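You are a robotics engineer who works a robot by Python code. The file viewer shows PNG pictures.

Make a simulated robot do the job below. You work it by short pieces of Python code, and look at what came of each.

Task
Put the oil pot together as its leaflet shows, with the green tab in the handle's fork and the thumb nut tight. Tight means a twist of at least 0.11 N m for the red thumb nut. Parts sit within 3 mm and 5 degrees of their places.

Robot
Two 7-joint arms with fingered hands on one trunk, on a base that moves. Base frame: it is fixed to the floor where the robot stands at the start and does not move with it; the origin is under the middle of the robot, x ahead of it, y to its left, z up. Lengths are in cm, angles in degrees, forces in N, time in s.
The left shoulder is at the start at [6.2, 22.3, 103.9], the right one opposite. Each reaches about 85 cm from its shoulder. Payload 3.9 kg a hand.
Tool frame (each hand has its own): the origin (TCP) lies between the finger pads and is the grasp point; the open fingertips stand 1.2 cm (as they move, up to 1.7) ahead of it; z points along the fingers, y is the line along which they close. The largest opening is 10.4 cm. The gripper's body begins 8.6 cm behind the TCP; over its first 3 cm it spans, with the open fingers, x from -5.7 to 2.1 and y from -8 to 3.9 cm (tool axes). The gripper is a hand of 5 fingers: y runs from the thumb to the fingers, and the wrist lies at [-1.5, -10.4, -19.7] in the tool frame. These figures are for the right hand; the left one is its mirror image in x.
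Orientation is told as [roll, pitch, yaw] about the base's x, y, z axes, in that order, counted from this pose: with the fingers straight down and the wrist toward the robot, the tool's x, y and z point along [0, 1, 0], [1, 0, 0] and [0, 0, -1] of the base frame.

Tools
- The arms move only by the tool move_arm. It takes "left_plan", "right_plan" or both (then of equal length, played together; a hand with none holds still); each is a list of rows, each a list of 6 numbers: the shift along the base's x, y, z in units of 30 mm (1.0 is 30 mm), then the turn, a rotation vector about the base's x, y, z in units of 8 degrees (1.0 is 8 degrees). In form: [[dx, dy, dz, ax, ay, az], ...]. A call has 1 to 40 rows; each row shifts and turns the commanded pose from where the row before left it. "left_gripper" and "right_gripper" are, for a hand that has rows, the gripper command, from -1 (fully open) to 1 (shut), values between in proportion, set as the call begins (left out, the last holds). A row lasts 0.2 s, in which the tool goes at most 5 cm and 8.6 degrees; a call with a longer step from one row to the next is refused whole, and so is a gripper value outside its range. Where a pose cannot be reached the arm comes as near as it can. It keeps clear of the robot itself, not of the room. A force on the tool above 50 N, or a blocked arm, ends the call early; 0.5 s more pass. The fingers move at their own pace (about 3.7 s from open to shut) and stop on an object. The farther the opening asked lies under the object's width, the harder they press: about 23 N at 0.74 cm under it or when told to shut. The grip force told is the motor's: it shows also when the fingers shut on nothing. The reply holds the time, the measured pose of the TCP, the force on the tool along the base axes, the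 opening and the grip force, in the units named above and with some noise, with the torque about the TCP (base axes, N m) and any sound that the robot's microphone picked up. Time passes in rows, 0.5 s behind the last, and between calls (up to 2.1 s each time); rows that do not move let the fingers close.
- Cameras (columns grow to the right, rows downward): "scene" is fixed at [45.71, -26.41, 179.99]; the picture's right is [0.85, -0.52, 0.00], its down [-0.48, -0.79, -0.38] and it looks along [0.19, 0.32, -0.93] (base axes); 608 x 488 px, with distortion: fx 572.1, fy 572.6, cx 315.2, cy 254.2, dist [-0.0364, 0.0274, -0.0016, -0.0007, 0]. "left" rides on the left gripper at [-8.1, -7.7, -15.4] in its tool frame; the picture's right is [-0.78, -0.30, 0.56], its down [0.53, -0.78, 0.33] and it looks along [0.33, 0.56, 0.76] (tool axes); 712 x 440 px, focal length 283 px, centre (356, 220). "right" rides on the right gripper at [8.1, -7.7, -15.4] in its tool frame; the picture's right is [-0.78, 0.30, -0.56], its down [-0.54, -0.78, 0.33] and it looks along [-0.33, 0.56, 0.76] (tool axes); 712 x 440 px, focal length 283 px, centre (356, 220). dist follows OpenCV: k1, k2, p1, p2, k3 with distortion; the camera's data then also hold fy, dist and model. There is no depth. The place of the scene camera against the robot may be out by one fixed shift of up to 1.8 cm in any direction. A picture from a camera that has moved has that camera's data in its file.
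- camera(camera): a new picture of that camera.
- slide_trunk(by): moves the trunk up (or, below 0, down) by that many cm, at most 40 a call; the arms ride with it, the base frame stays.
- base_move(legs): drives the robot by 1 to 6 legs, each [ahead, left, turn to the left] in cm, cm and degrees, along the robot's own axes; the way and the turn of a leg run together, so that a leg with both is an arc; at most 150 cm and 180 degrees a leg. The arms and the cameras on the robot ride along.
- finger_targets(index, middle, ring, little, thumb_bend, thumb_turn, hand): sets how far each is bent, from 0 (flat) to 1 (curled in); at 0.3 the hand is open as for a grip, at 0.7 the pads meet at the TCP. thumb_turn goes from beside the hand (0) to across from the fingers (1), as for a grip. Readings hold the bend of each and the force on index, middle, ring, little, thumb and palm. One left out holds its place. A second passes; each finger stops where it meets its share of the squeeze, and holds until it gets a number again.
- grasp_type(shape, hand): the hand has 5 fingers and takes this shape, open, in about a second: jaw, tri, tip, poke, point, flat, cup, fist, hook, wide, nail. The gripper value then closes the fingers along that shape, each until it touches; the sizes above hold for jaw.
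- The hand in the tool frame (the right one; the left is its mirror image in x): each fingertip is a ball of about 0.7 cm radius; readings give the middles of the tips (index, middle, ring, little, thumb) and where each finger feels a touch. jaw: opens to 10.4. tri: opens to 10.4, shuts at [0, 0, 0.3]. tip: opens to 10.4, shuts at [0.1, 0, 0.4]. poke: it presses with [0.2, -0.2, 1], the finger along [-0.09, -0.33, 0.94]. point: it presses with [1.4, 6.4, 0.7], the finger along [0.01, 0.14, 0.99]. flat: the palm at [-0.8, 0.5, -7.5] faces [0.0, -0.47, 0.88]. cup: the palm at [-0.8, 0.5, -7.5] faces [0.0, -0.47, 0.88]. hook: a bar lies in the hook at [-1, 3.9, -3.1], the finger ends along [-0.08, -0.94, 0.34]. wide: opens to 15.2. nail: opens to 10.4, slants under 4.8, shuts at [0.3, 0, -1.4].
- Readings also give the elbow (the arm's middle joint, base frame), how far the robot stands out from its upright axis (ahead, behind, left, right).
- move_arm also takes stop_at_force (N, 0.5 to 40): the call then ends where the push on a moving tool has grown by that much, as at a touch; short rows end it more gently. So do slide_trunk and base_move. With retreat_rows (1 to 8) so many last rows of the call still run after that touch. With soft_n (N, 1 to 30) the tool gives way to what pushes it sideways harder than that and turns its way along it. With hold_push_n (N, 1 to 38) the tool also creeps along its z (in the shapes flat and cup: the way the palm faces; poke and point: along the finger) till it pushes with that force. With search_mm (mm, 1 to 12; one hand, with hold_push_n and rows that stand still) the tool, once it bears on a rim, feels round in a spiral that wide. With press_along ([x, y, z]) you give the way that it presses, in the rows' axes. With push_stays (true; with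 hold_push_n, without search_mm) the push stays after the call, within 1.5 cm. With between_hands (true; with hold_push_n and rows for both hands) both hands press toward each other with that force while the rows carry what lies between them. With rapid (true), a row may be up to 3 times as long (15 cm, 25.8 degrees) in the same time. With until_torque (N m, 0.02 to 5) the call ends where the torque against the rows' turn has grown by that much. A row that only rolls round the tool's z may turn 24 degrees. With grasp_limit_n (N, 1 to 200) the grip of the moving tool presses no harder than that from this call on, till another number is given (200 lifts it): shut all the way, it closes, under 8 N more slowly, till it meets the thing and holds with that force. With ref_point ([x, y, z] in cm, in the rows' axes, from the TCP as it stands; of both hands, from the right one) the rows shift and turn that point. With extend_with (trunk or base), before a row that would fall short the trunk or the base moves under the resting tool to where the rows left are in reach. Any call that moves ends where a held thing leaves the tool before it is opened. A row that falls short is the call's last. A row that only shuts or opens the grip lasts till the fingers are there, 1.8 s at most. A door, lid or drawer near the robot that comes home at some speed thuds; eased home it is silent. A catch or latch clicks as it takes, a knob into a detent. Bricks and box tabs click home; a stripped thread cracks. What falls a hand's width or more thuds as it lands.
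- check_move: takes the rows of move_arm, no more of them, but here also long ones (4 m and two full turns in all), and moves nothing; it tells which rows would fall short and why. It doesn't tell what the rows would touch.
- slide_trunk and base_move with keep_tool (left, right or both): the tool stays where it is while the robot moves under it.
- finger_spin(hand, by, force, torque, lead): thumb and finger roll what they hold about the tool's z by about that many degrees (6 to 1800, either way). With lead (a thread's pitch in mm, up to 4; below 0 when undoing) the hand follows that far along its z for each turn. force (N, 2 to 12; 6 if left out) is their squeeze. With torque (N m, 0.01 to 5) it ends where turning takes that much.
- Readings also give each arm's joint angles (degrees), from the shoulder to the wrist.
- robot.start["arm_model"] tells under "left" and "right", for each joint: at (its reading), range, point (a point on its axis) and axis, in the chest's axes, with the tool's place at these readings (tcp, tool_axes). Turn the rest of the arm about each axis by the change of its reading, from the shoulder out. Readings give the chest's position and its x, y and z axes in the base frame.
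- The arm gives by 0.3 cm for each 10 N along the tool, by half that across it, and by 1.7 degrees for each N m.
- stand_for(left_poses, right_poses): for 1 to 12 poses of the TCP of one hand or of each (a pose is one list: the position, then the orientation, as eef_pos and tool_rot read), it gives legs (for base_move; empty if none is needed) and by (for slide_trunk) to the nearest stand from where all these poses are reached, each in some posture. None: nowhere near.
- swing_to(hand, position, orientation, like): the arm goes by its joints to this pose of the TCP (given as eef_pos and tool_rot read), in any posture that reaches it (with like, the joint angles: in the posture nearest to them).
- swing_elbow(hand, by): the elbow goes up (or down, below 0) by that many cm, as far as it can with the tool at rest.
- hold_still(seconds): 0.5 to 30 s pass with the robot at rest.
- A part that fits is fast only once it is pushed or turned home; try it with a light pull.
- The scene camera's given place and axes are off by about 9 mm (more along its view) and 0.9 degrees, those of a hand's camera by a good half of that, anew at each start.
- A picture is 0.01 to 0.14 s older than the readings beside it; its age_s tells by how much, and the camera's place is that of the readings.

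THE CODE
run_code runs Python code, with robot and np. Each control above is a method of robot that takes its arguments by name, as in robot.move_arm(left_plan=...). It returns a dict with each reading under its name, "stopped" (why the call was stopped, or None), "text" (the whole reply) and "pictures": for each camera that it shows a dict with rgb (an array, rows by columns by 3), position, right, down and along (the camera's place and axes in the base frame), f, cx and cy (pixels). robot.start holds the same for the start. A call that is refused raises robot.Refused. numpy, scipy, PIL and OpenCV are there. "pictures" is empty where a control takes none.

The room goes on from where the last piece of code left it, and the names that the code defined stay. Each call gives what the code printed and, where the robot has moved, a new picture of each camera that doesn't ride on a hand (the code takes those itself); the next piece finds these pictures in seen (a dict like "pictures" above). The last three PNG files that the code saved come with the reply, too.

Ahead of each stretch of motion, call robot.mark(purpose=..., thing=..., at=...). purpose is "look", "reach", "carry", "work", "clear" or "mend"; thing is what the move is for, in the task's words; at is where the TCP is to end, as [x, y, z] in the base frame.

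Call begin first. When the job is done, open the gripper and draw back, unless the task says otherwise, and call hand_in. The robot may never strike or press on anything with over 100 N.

Request:
begin()

```text
The code runs in /workdir/runs/start0.
time: 0.0
left_eef_pos: [54.36, 19.64, 115.89]
left_tool_rot: [0.0, 0.1, 0.0]
left_contact_force: [1.1, -0.1, -0.1]
left_torque: [0.01, 0.02, 0.01]
left_finger_gap: 10.37
left_gripper_force: 0.2
left_shape: jaw
left_bend: [0.3, 0.3, 0.3, 0.3, 0.3, 0.97]
left_finger forces: [0.0, 0.0, 0.0, 0.0, 0.0, 0.1]
left_fingertips: [[-0.58, 5.73, 0.29], [1.07, 5.91, 0.43], [2.8, 5.96, -0.05], [4.3, 5.7, -1.95], [-0.02, -5.85, 0.16]]
left_joint angles: [116.0, 31.4, -49.6, 84.8, 67.0, -115.3, 41.5]
left_elbow: [33.5, 38.06, 112.85]
right_eef_pos: [44.57, -18.2, 116.08]
right_tool_rot: [0.0, 0.2, -0.2]
right_contact_force: [-0.1, -1.1, -0.5]
right_torque: [-0.03, 0.01, 0.01]
right_finger_gap: 10.36
right_gripper_force: 0.0
right_shape: jaw
right_bend: [0.3, 0.3, 0.3, 0.3, 0.3, 0.97]
right_finger forces: [0.0, 0.0, 0.0, 0.0, 0.1, 0.0]
right_fingertips: [[0.62, 5.77, 0.34], [-1.12, 5.9, 0.41], [-2.77, 5.9, 0.02], [-4.27, 5.73, -1.9], [-0.02, -5.9, 0.18]]
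right_joint angles: [126.7, 40.6, -58.8, 103.3, 87.1, -115.3, 59.8]
right_elbow: [28.57, -42.16, 116.12]
trunk travel left (down, up): [-16.5, 22.6]
robot x, y, heading: [-0.23, 0.35, -0.1]
stands out: [62.0, 42.7, 46.2, 50.1]
chest position: [2.5, 0.0, 104.7]
chest axes: [[0.983, 0.0, -0.1838], [0.0, 1.0, 0.0001], [0.1838, -0.0001, 0.983]]
at 0 s; pictures: scene
```

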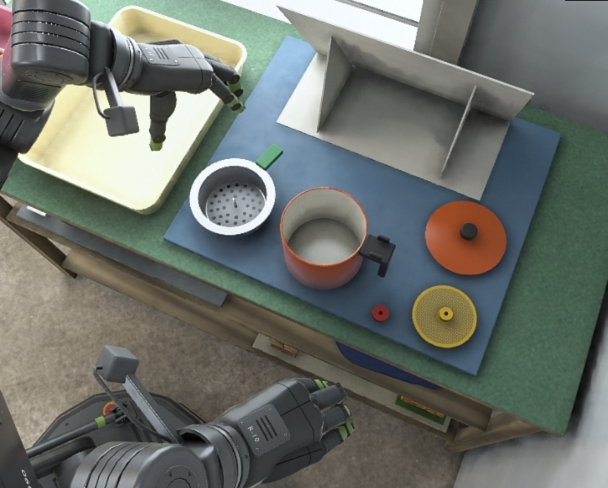

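```python
from PIL import Image
import cv2, json
print(robot.start.keys())
P={}
for c in ['scene','left','right']:
    r=robot.camera(camera=c)
    p=r['pictures'][c]; P[c]=p
    print(c,{k:v for k,v in p.items() if k!='rgb'})
    im=Image.fromarray(p['rgb']); im=im.resize((im.width*2,im.height*2),Image.LANCZOS); im.save(f'{c}0.png')
print(json.dumps(robot.start['arm_model']))
```

```text
dict_keys(['stopped', 'text', 'time', 'left_eef_pos', 'left_tool_rot', 'left_contact_force', 'left_torque', 'left_finger_gap', 'left_gripper_force', 'left_shape', 'left_bend', 'left_finger forces', 'left_fingertips', 'left_joint angles', 'left_elbow', 'right_eef_pos', 'right_tool_rot', 'right_contact_force', 'right_torque', 'right_finger_gap', 'right_gripper_force', 'right_shape', 'right_bend', 'right_finger forces', 'right_fingertips', 'right_joint angles', 'right_elbow', 'trunk travel left (down, up)', 'robot x, y, heading', 'stands out', 'chest position', 'chest axes', 'pictures', 'arm_model'])
scene {'position': array([ 45.71, -26.41, 179.99]), 'right': array([ 0.855 , -0.5186,  0.    ]), 'down': array([-0.4806, -0.7923, -0.3758]), 'along': array([ 0.1949,  0.3213, -0.9267]), 'f': 572.1, 'cx': 315.2, 'cy': 254.2, 'fy': 572.6, 'dist': array([-0.0364,  0.0274, -0.0016, -0.0007,  0.    ]), 'model': 'radial', 'age_s': 0.068}
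left {'position': array([ 46.8 ,  11.58, 131.32]), 'right': array([-0.2959, -0.7763, -0.5566]), 'down': array([-0.7767,  0.5347, -0.3327]), 'along': array([ 0.5559,  0.3339, -0.7612]), 'f': 283.3, 'cx': 356.0, 'cy': 220.0, 'age_s': 0.098}
right {'position': array([ 36.62, -10.06, 131.45]), 'right': array([ 0.296 , -0.7775,  0.555 ]), 'down': array([-0.7783, -0.5331, -0.3318]), 'along': array([ 0.5537, -0.3336, -0.7628]), 'f': 283.3, 'cx': 356.0, 'cy': 220.0, 'age_s': 0.079}
{"left": {"at": [116.03, 31.43, -49.57, 84.78, 67.01, -115.31, 41.53], "range": [[-66.0, 170.0], [-23.0, 147.0], [-147.0, 147.0], [2.0, 144.0], [-164.0, 164.0], [-115.0, 115.0], [-172.0, 172.0]], "point": [[3.76, 15.36, 0.03], [3.76, 22.31, 0.03], [11.29, 27.44, 3.73], [28.99, 38.1, 13.87], [31.86, 33.46, 22.1], [34.73, 21.14, 38.31], [38.8, 21.14, 34.61]], "axis": [[0.0, -1.0, 0.0001], [-0.4409, 0.0001, 0.8976], [-0.7659, -0.5215, -0.3761], [0.6391, -0.5534, -0.5341], [-0.1398, 0.5993, -0.7882], [-0.4466, -0.7486, -0.49], [-0.7391, 0.0, 0.6736]], "slides": [false, false, false, false, false, false, false], "tcp": [48.64, 19.63, 20.86], "tool_axes": [[-0.0001, 1.0, -0.0001], [0.9828, 0.0001, 0.1849], [0.1849, -0.0001, -0.9828]]}, "right": {"at": [126.67, 40.64, -58.76, 103.32, 87.1, -115.28, 59.82], "range": [[-66.0, 170.0], [-23.0, 147.0], [-147.0, 147.0], [2.0, 144.0], [-164.0, 164.0], [-115.0, 115.0], [-172.0, 172.0]], "point": [[3.76, -15.34, 0.03], [3.76, -22.3, 0.03], [9.73, -28.7, 4.5], [23.94, -42.33, 16.42], [25.1, -35.74, 23.69], [24.93, -19.67, 36.52], [28.99, -19.67, 32.81]], "axis": [[0.0, -1.0, 0.0001], [0.5989, -0.0001, -0.8008], [0.6077, -0.6513, 0.4545], [-0.7826, -0.3935, 0.4824], [-0.0083, 0.7814, 0.6239], [0.5821, -0.5036, 0.6384], [0.7388, -0.0004, -0.6739]], "slides": [false, false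, false, false, false, false, false], "tcp": [38.84, -18.18, 19.06], "tool_axes": [[0.001, 1.0, 0.0005], [0.9828, -0.0011, 0.1845], [0.1845, 0.0003, -0.9828]]}}
at 0 s; pictures: scene0.png, left0.png, right0.png
```

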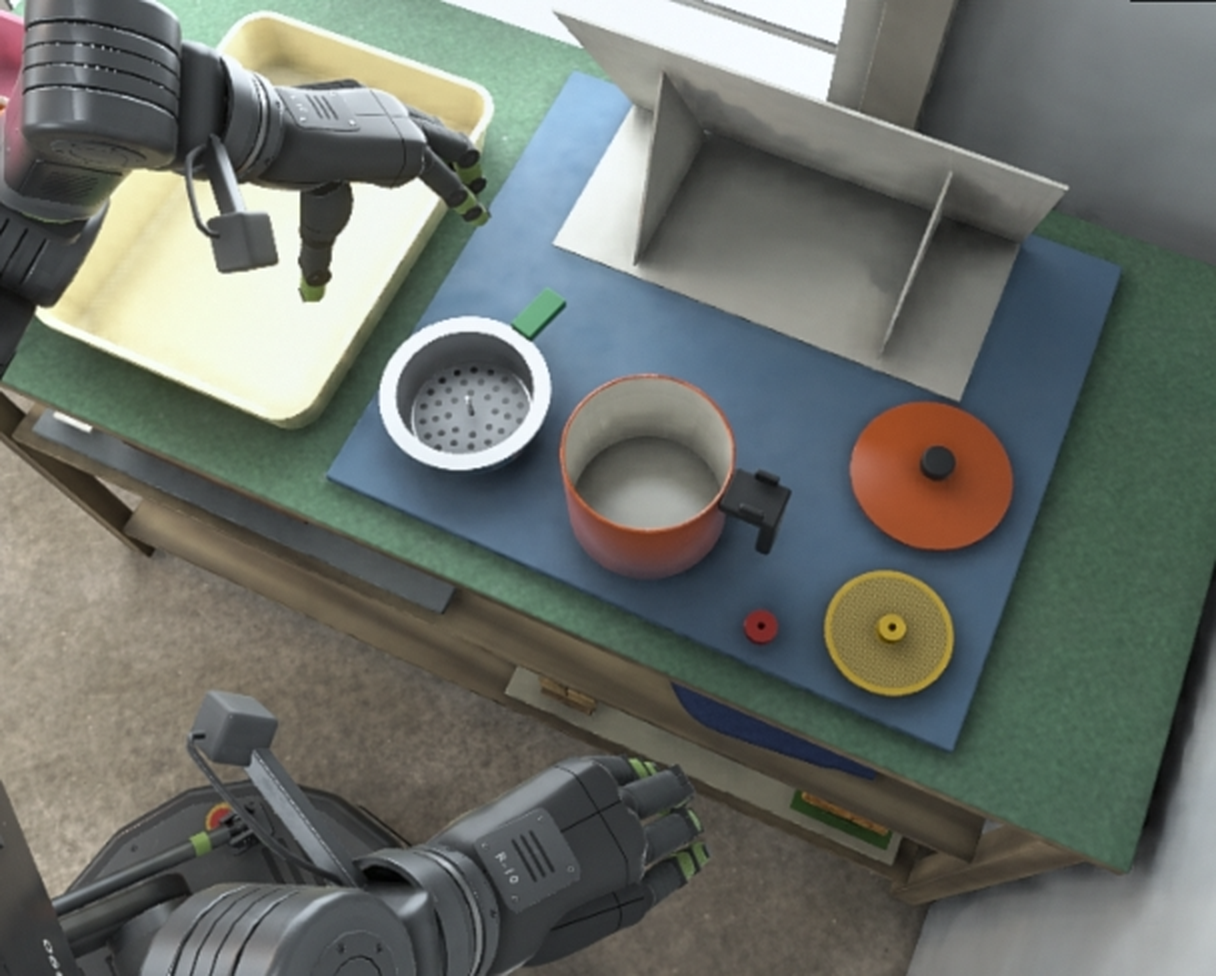

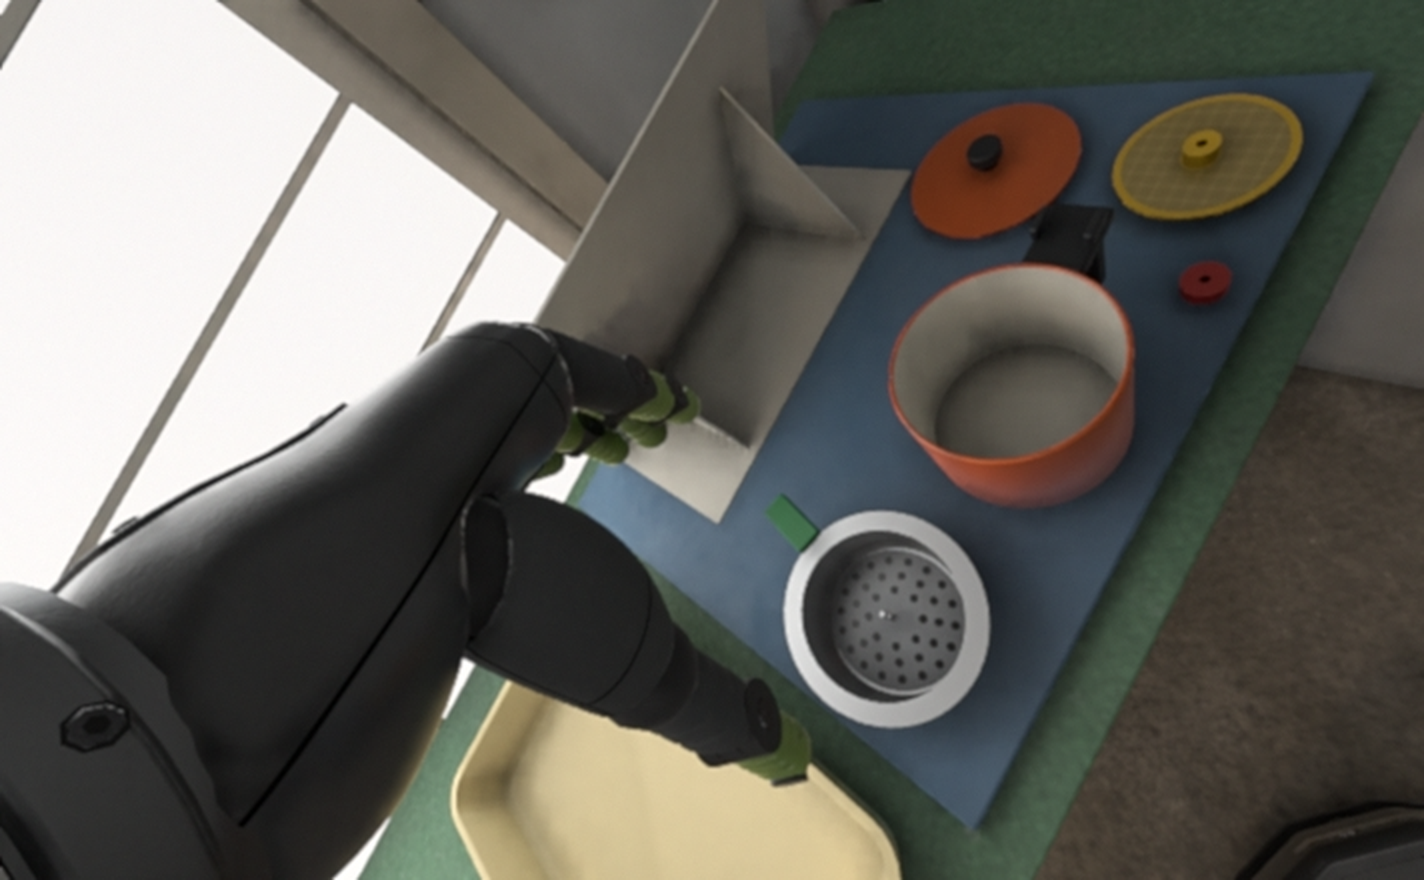

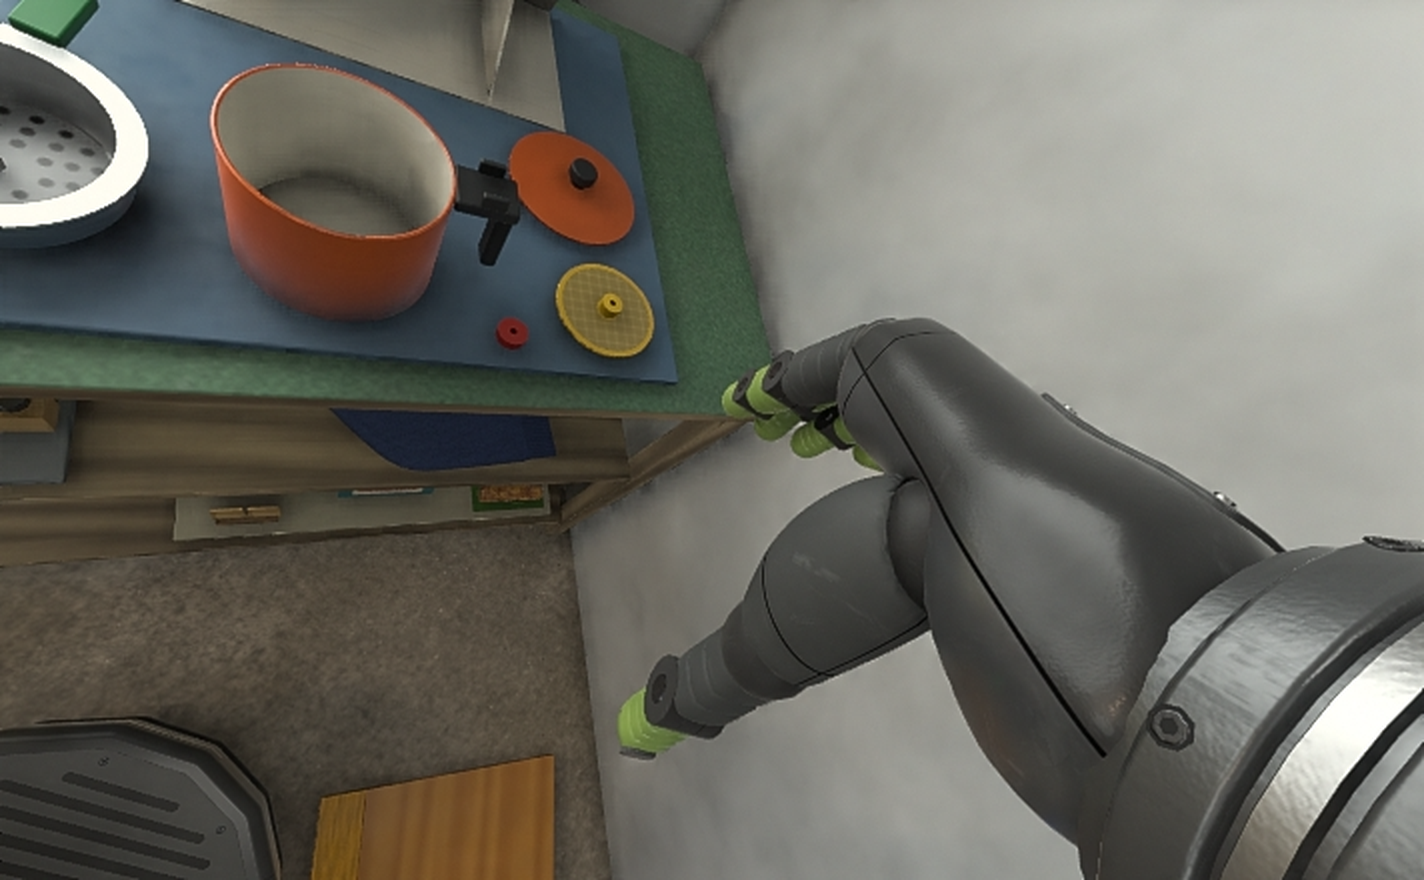

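```python
def ray(p,u,v):
    if 'dist' in p and p.get('dist') is not None:
        K=np.array([[p['f'],0,p['cx']],[0,p.get('fy',p['f']),p['cy']],[0,0,1]])
        x,y=cv2.undistortPoints(np.array([[[u,v]]],float),K,np.array(p['dist']))[0,0]
    else:
        x=(u-p['cx'])/p['f']; y=(v-p['cy'])/p['f']
    d=x*np.array(p['right'])+y*np.array(p['down'])+np.array(p['along'])
    return np.array(p['position'],float),d/np.linalg.norm(d)
def proj(p,X):
    X=np.atleast_2d(X)-np.array(p['position'])
    c=np.stack([X@np.array(p['right']),X@np.array(p['down']),X@np.array(p['along'])],1)
    K=np.array([[p['f'],0,p['cx']],[0,p.get('fy',p['f']),p['cy']],[0,0,1]])
    d=np.array(p['dist']) if p.get('dist') is not None else np.zeros(5)
    return cv2.projectPoints(c,np.zeros(3),np.zeros(3),K,d)[0][:,0]
def onz(p,u,v,z):
    o,d=ray(p,u,v); return o+d*(z-o[2])/d[2]
def tri(obs):
    A=np.zeros((3,3));b=np.zeros(3);R=[]
    for p,u,v in obs:
        o,d=ray(p,u,v);M=np.eye(3)-np.outer(d,d);A+=M;b+=M@o;R.append((o,M))
    X=np.linalg.solve(A,b)
    return X,[round(float(np.linalg.norm(M@(X-o))),2) for o,M in R]
np.set_printoptions(precision=2,suppress=True)
S,L,R_=P['scene'],P['left'],P['right']
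pts={'nut':[(S,761,626),(L,1205,279),(R_,514,331)],
'hub':[(S,892,627),(L,1202,143),(R_,613,302)],
'knob':[(S,938,461),(L,984,148),(R_,585,170)],
'matFR':[(S,951,749),(L,1372,72),(R_,676,380)],
'matBR':[(S,1121,267),(L,800,102),(R_,618,36)],
'matFL':[(S,328,477),(L,975,827)],
'baseFR':[(S,961,400),(L,911,171),(R_,564,132)],
'baseFL':[(S,555,243),(L,719,521)],
'gusRtop':[(S,950,174),(L,722,90)],
'gusRfoot':[(S,882,356),(L,862,237),(R_,490,103)],
'gusLfoot':[(S,637,263),(L,750,447)],
'studtop':[(S,469,396),(L,882,614)],
'tabA':[(S,547,289),(L,765,513)],'tabB':[(S,566,300),(L,783,494)],
}
for k,o in pts.items():
    print(k,*tri([(p,u/2-.25,v/2-.25) for p,u,v in o]))
def crop(p,box,s,name):
    im=Image.fromarray(p['rgb']).crop(box); im=im.resize((im.width*s,im.height*s),Image.BICUBIC); im.save(name); return im
crop(S,(260,0,560,210),4,'a.png'); crop(S,(180,130,420,330),6,'b.png'); crop(R_,(0,0,350,200),4,'c.png')
```

```text
nut [69.   -8.36 83.77] [0.92, 0.83, 0.6]
hub [ 78.25 -14.63  85.02] [0.93, 0.92, 0.65]
knob [90.86 -4.51 85.76] [0.84, 0.88, 0.56]
matFR [ 77.12 -25.56  82.08] [1.04, 1.04, 0.85]
matBR [122.5    4.01  81.46] [0.66, 0.74, 0.25]
matFL [43.16 24.35 83.68] [0.63, 0.63]
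baseFR [98.58  0.39 81.75] [0.89, 0.98, 0.64]
baseFL [75.25 37.55 79.64] [0.55, 0.55]
gusRtop [ 99.6   11.53 102.9 ] [0.62, 0.62]
gusRfoot [95.36  8.33 81.07] [0.87, 0.81, 0.61]
gusLfoot [80.93 30.53 80.29] [0.66, 0.66]
studtop [57.95 23.87 84.74] [0.78, 0.78]
tabA [70.19 29.69 85.5 ] [0.49, 0.49]
tabB [70.86 27.26 85.94] [0.68, 0.68]
at 0 s; pictures: a.png, b.png, c.png
```

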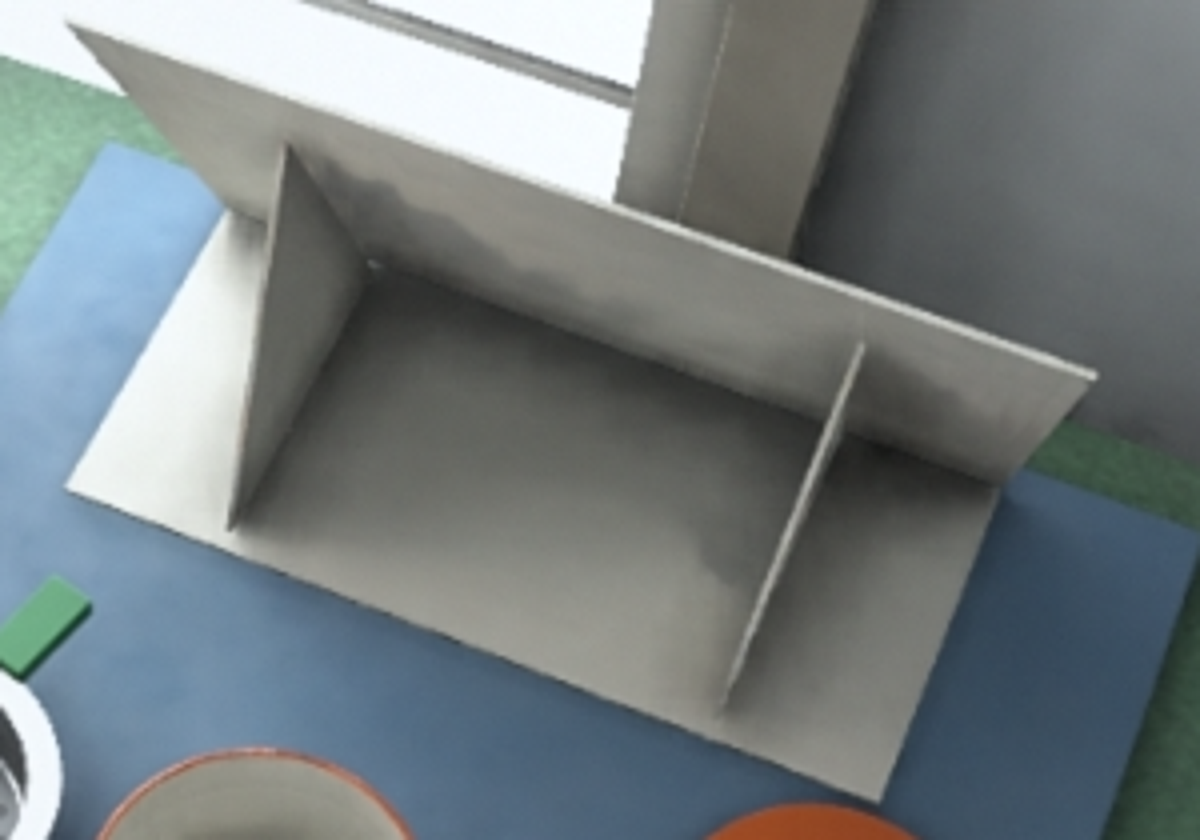

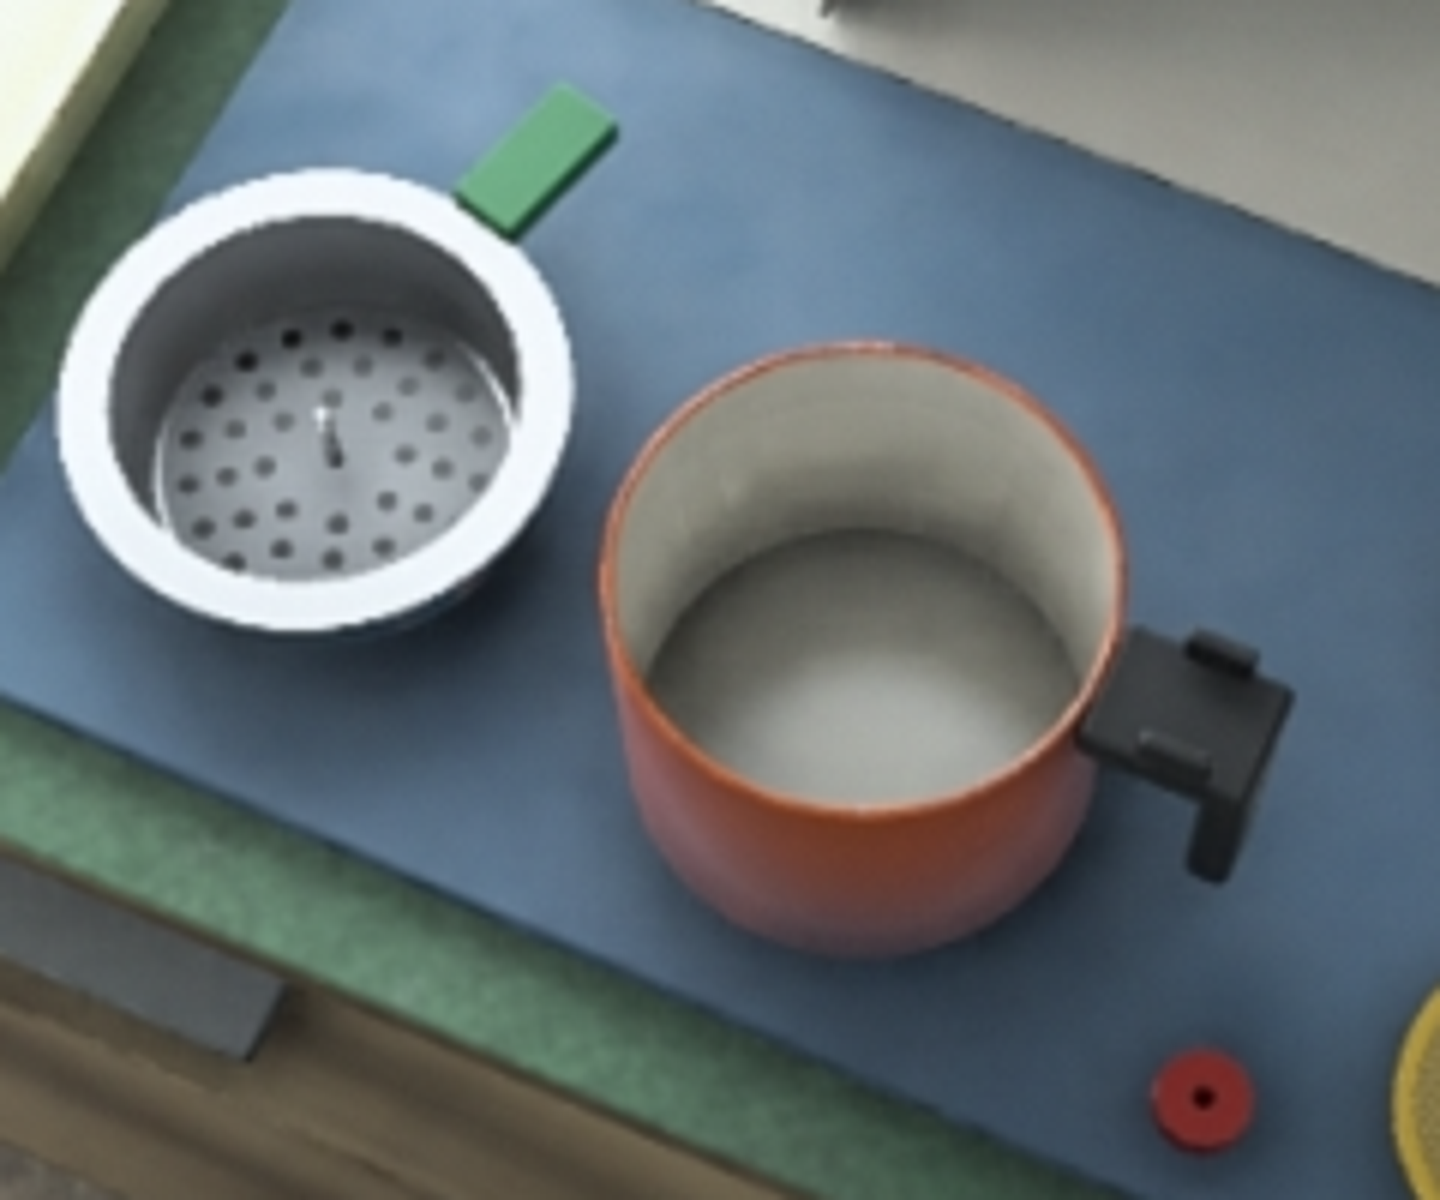

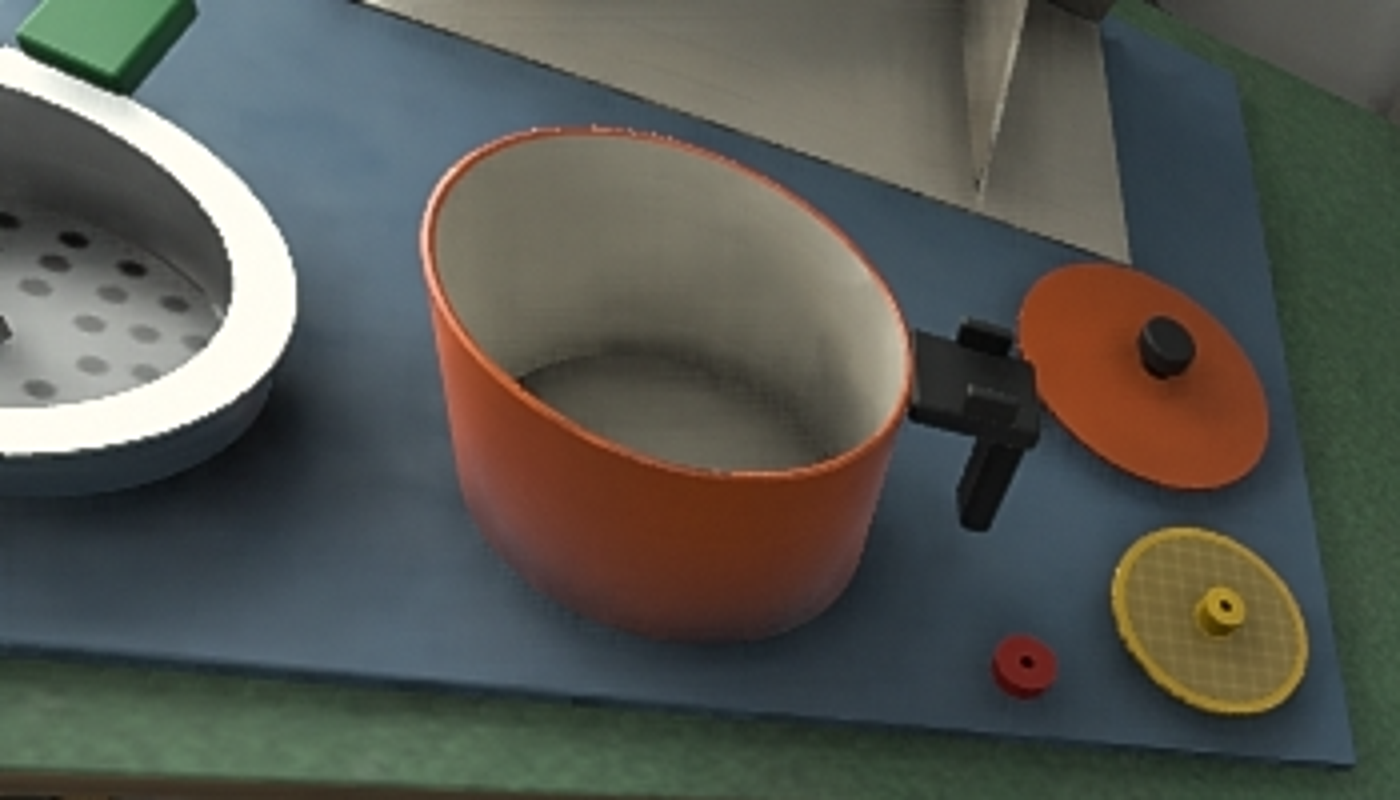

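```python
def avgpic(c,n=6):
    ps=[robot.camera(camera=c)['pictures'][c] for i in range(n)]
    p=dict(ps[-1]); p['rgb']=np.clip(np.mean([q['rgb'].astype(float) for q in ps],0)+.5,0,255).astype(np.uint8)
    for k in ['position','right','down','along']: p[k]=np.mean([q[k] for q in ps],0)
    return p
S,L,R_=avgpic('scene'),avgpic('left'),avgpic('right')
r=robot.camera(camera='scene'); print(r['text'])
from PIL import ImageDraw
def crop(p,box,s,name=None,gamma=1.0,marks=None,lines=None,grid=10):
    a=p['rgb']
    if gamma!=1: a=(255*(a/255.)**gamma).astype(np.uint8)
    im=Image.fromarray(a).crop(box); im=im.resize((im.width*s,im.height*s),Image.BICUBIC)
    d=ImageDraw.Draw(im)
    T=lambda u,v:((u-box[0]+.5)*s-.5,(v-box[1]+.5)*s-.5)
    if grid:
        for u in range(-(-box[0]//grid)*grid,box[2],grid):
            x,_=T(u,0); d.line([(x,0),(x,6)],fill='magenta'); d.text((x+2,6),str(u),fill='magenta')
        for v in range(-(-box[1]//grid)*grid,box[3],grid):
            _,y=T(0,v); d.line([(0,y),(6,y)],fill='magenta'); d.text((8,y-4),str(v),fill='magenta')
    if marks is not None:
        for u,v in marks:
            x,y=T(u,v); d.ellipse([x-1.5,y-1.5,x+1.5,y+1.5],fill='cyan')
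    if lines is not None:
        for ln in lines: d.line([T(u,v) for u,v in ln],fill='cyan')
    if name: im.save(name)
    return im
from scipy.spatial.transform import Rotation as Rot
R0=np.array([[0,1,0],[1,0,0],[0,0,-1]],float).T
def toolR(rpy): return Rot.from_euler('xyz',rpy,degrees=True).as_matrix()@R0
def tips(r,h): return np.array(r[h+'_eef_pos'])+np.array(r[h+'_fingertips'])@toolR(r[h+'_tool_rot']).T
def sph(p,X,rad=0.7):
    d=X-p['position']; d=d/np.linalg.norm(d); a=np.cross(d,[0.1,0.2,1]);a/=np.linalg.norm(a);b=np.cross(d,a)
    t=np.linspace(0,2*np.pi,30)[:,None]; return proj(p,X+rad*(np.cos(t)*a+np.sin(t)*b))
st=robot.start
crop(S,(130,60,260,170),8,'a.png',0.7,lines=[sph(S,X) for X in tips(st,'left')])
crop(L,(260,160,430,410),5,'b.png',0.7,lines=[sph(L,X) for X in tips(st,'left')])
crop(R_,(290,160,460,410),5,'c.png',0.7,lines=[sph(R_,X) for X in tips(st,'right')])
h=np.radians(34.2); W=np.array([np.cos(h),np.sin(h),0]);U=np.array([np.sin(h),-np.cos(h),0])
def uw(X): return np.array([X@U,X@W,X[2]])
for n,(p,u,v,z) in {'cntFR':(S,1130,870,81.5),'cntFL':(S,0,385,81.5),'cntBR':(R_,700,62,81.5),'cntB':(S,1216,262,81.5),'footR':(S,1020,243,82),'footL':(S,634,106,82),'topR':(S,1067,187,108),'topL':(S,555,12,108),
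 'wall1':(R_,572,535,0),'wall2':(R_,610,878,0),'box0':(R_,553,757,0),'box45':(R_,553,757,45),'boxb0':(R_,320,798,0),'boxb45':(R_,320,798,45),'base1':(R_,150,718,20),'base2':(R_,270,800,20),'base3':(R_,0,730,20),'base4':(S,430,850,20),'base5':(S,350,795,20),'base6':(S,180,792,20)}.items():
    X=onz(p,u/2,v/2,z); print(n,X,uw(X))
```

```text
taken
cntFR [ 85.1  -41.52  81.5 ] [82.18 47.05 81.5 ]
cntFL [20.4  50.81 81.5 ] [-30.56  45.44  81.5 ]
cntBR [132.93  -6.58  81.5 ] [ 80.16 106.25  81.5 ]
cntB [132.   -0.2  81.5] [ 74.36 109.07  81.5 ]
footR [115.7  11.9  82. ] [ 55.19 102.38  82.  ]
footL [90.98 47.45 82.  ] [ 11.9  101.91  82.  ]
topR [103.52   3.9  108.  ] [ 54.96  87.81 108.  ]
topL [ 78.49  39.65 108.  ] [ 11.33  87.21 108.  ]
wall1 [ 84.78 -41.82   0.  ] [82.24 46.61  0.  ]
wall2 [ 24.73 -81.2    0.  ] [ 81.06 -25.19   0.  ]
box0 [ 40.81 -59.31   0.  ] [71.99  0.42  0.  ]
box45 [ 39.38 -42.45  45.  ] [57.24  8.71 45.  ]
boxb0 [ 22.78 -22.9    0.  ] [31.74  5.96  0.  ]
boxb45 [ 27.52 -18.51  45.  ] [30.77 12.36 45.  ]
base1 [27.43  3.23 20.  ] [12.74 24.5  20.  ]
base2 [ 23.01 -15.27  20.  ] [25.57 10.45 20.  ]
base3 [21.81 15.28 20.  ] [-0.38 26.63 20.  ]
base4 [30.38  0.51 20.  ] [16.65 25.41 20.  ]
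base5 [24.34 12.69 20.  ] [ 3.18 27.26 20.  ]
base6 [ 4.34 25.16 20.  ] [-18.37  17.73  20.  ]
at 0 s; pictures: a.png, b.png, c.png
```

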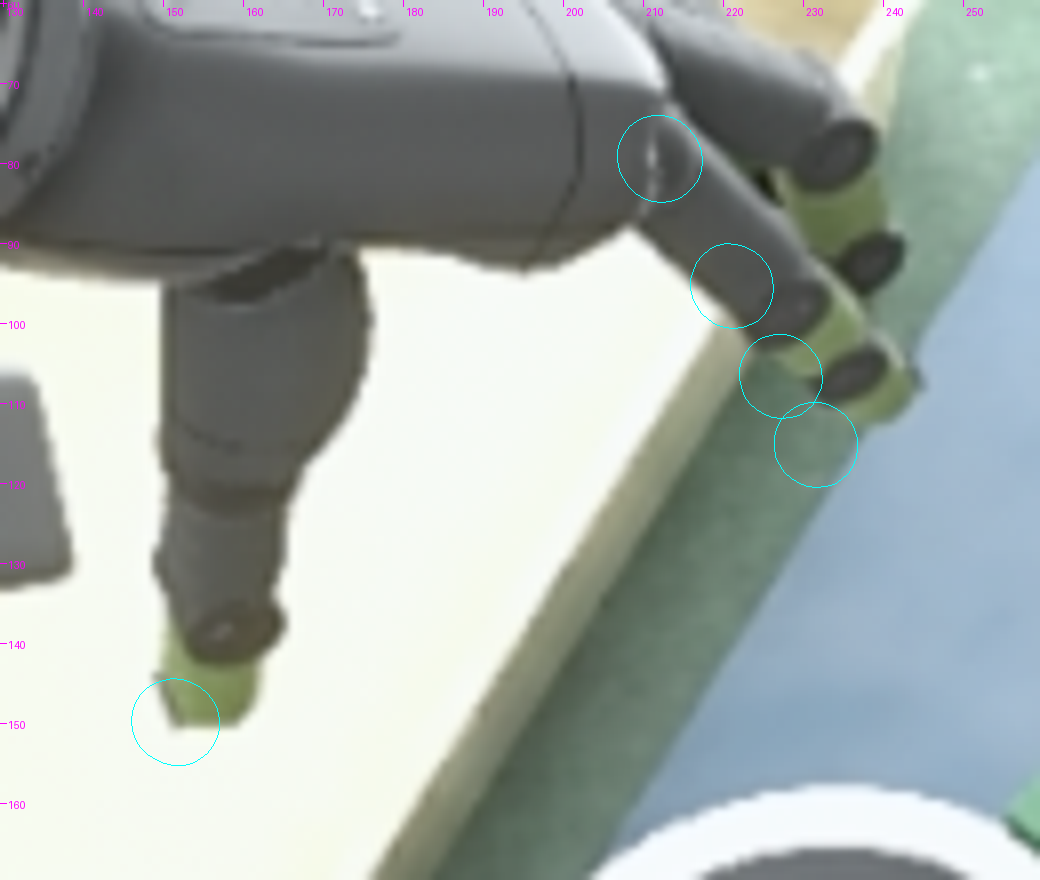

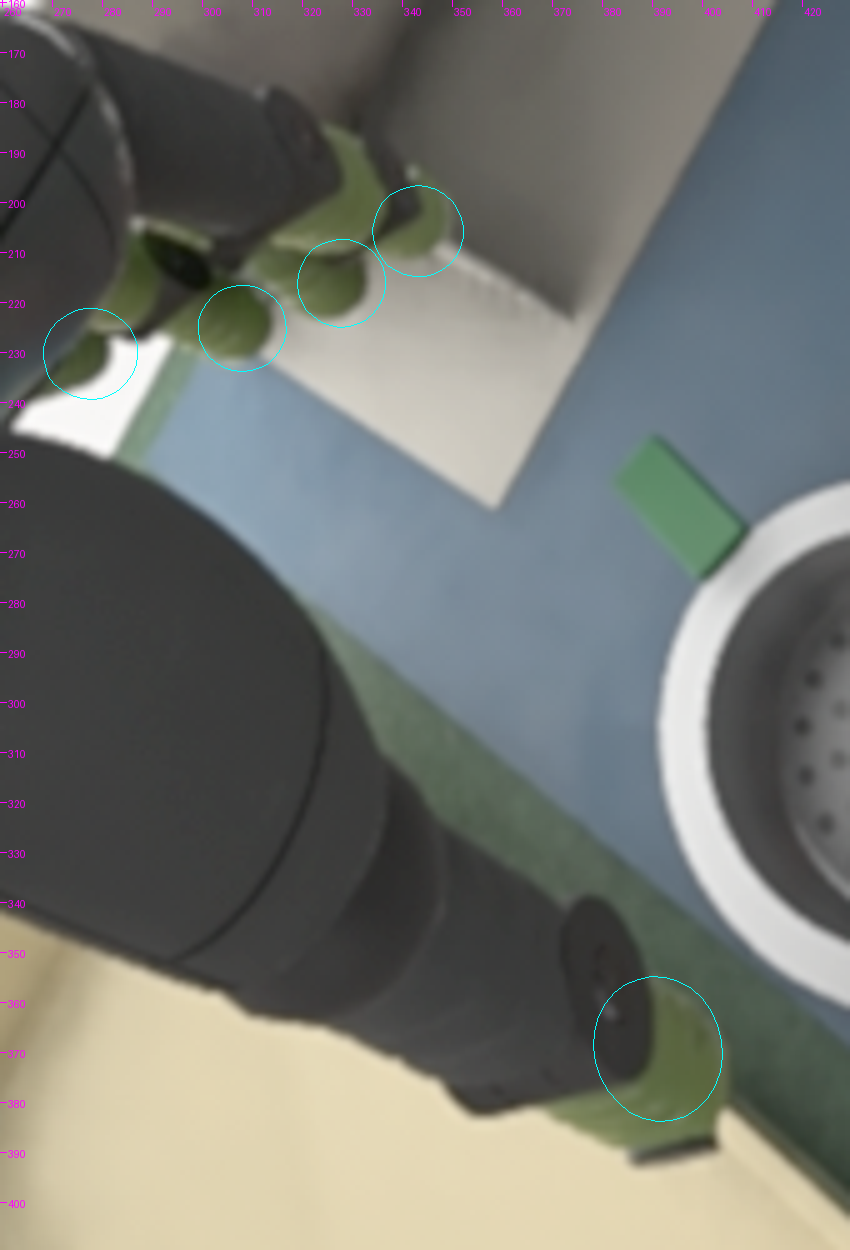

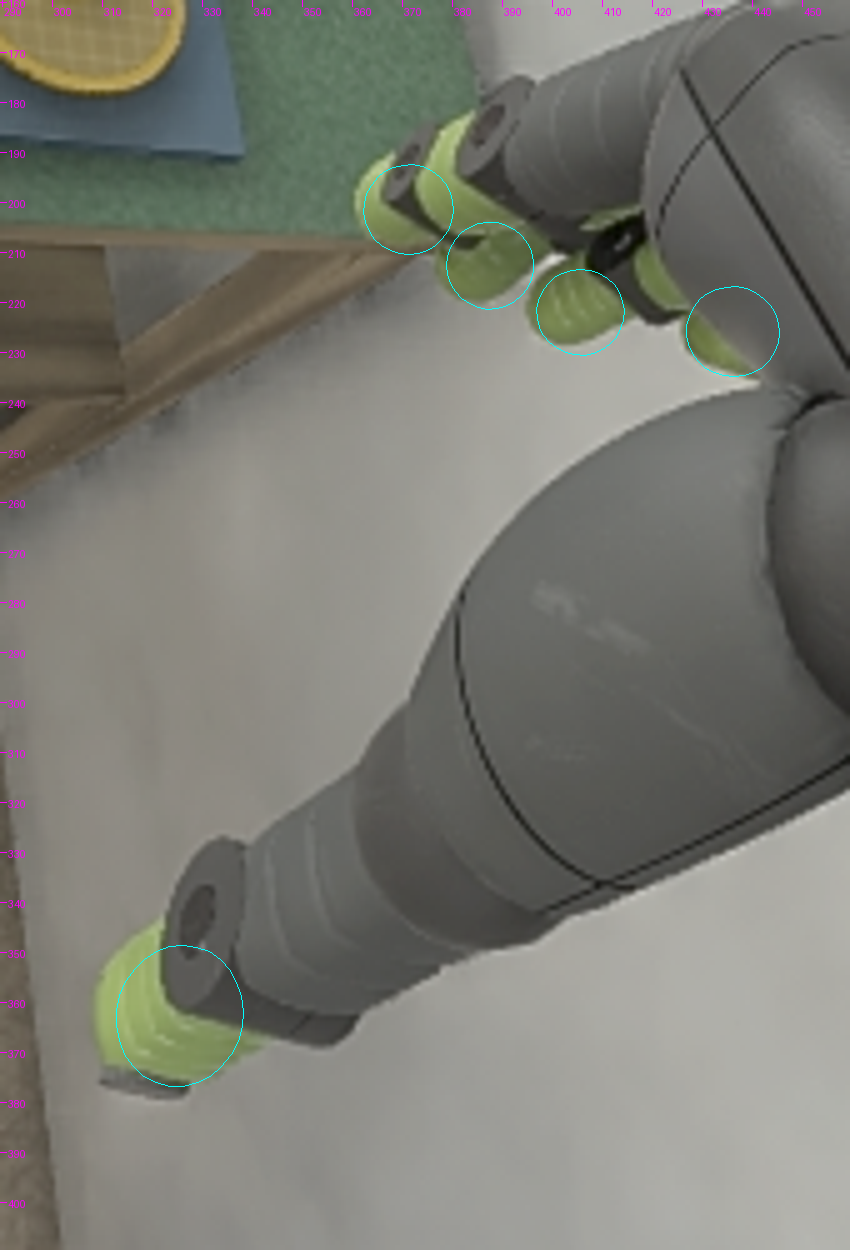

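```python
crop(R_,(0,190,340,440),4,'a.png',0.7,grid=20)
crop(S,(0,190,340,488),4,'b.png',0.7,grid=20)
crop(L,(480,160,712,440),4,'c.png',0.5,grid=20)
print(proj(S,np.array([[22.8,-22.9,0],[40.8,-59.3,0],[27.5,-18.5,45],[39.4,-42.5,45]])))
r=robot.stand_for(left_poses=[[58,24,86,0,0,0],[68,8,100,0,0,-70]],right_poses=[[90.9,-4.5,85,0,0,0],[78.3,-14.6,84,0,0,0],[69,-8.4,83,0,0,0],[68,8,93,0,0,20]])
print(r['text'])
r=robot.stand_for(left_poses=[[58,24,86,0,0,0],[68,8,100,0,0,-70]],right_poses=[[78.3,-14.6,84,0,0,0],[69,-8.4,83,0,0,0],[68,8,93,0,0,20]])
print(r['text'])
```

```text
[[240.8  517.56]
 [361.85 603.79]
 [225.11 497.71]
 [329.14 571.37]]
legs: [[15.0, 7.5, 0.0]]
by: -10.0
legs: [[15.0, 7.5, 0.0]]
by: 0.0
at 0 s; pictures: scene, a.png, b.png, c.png
```

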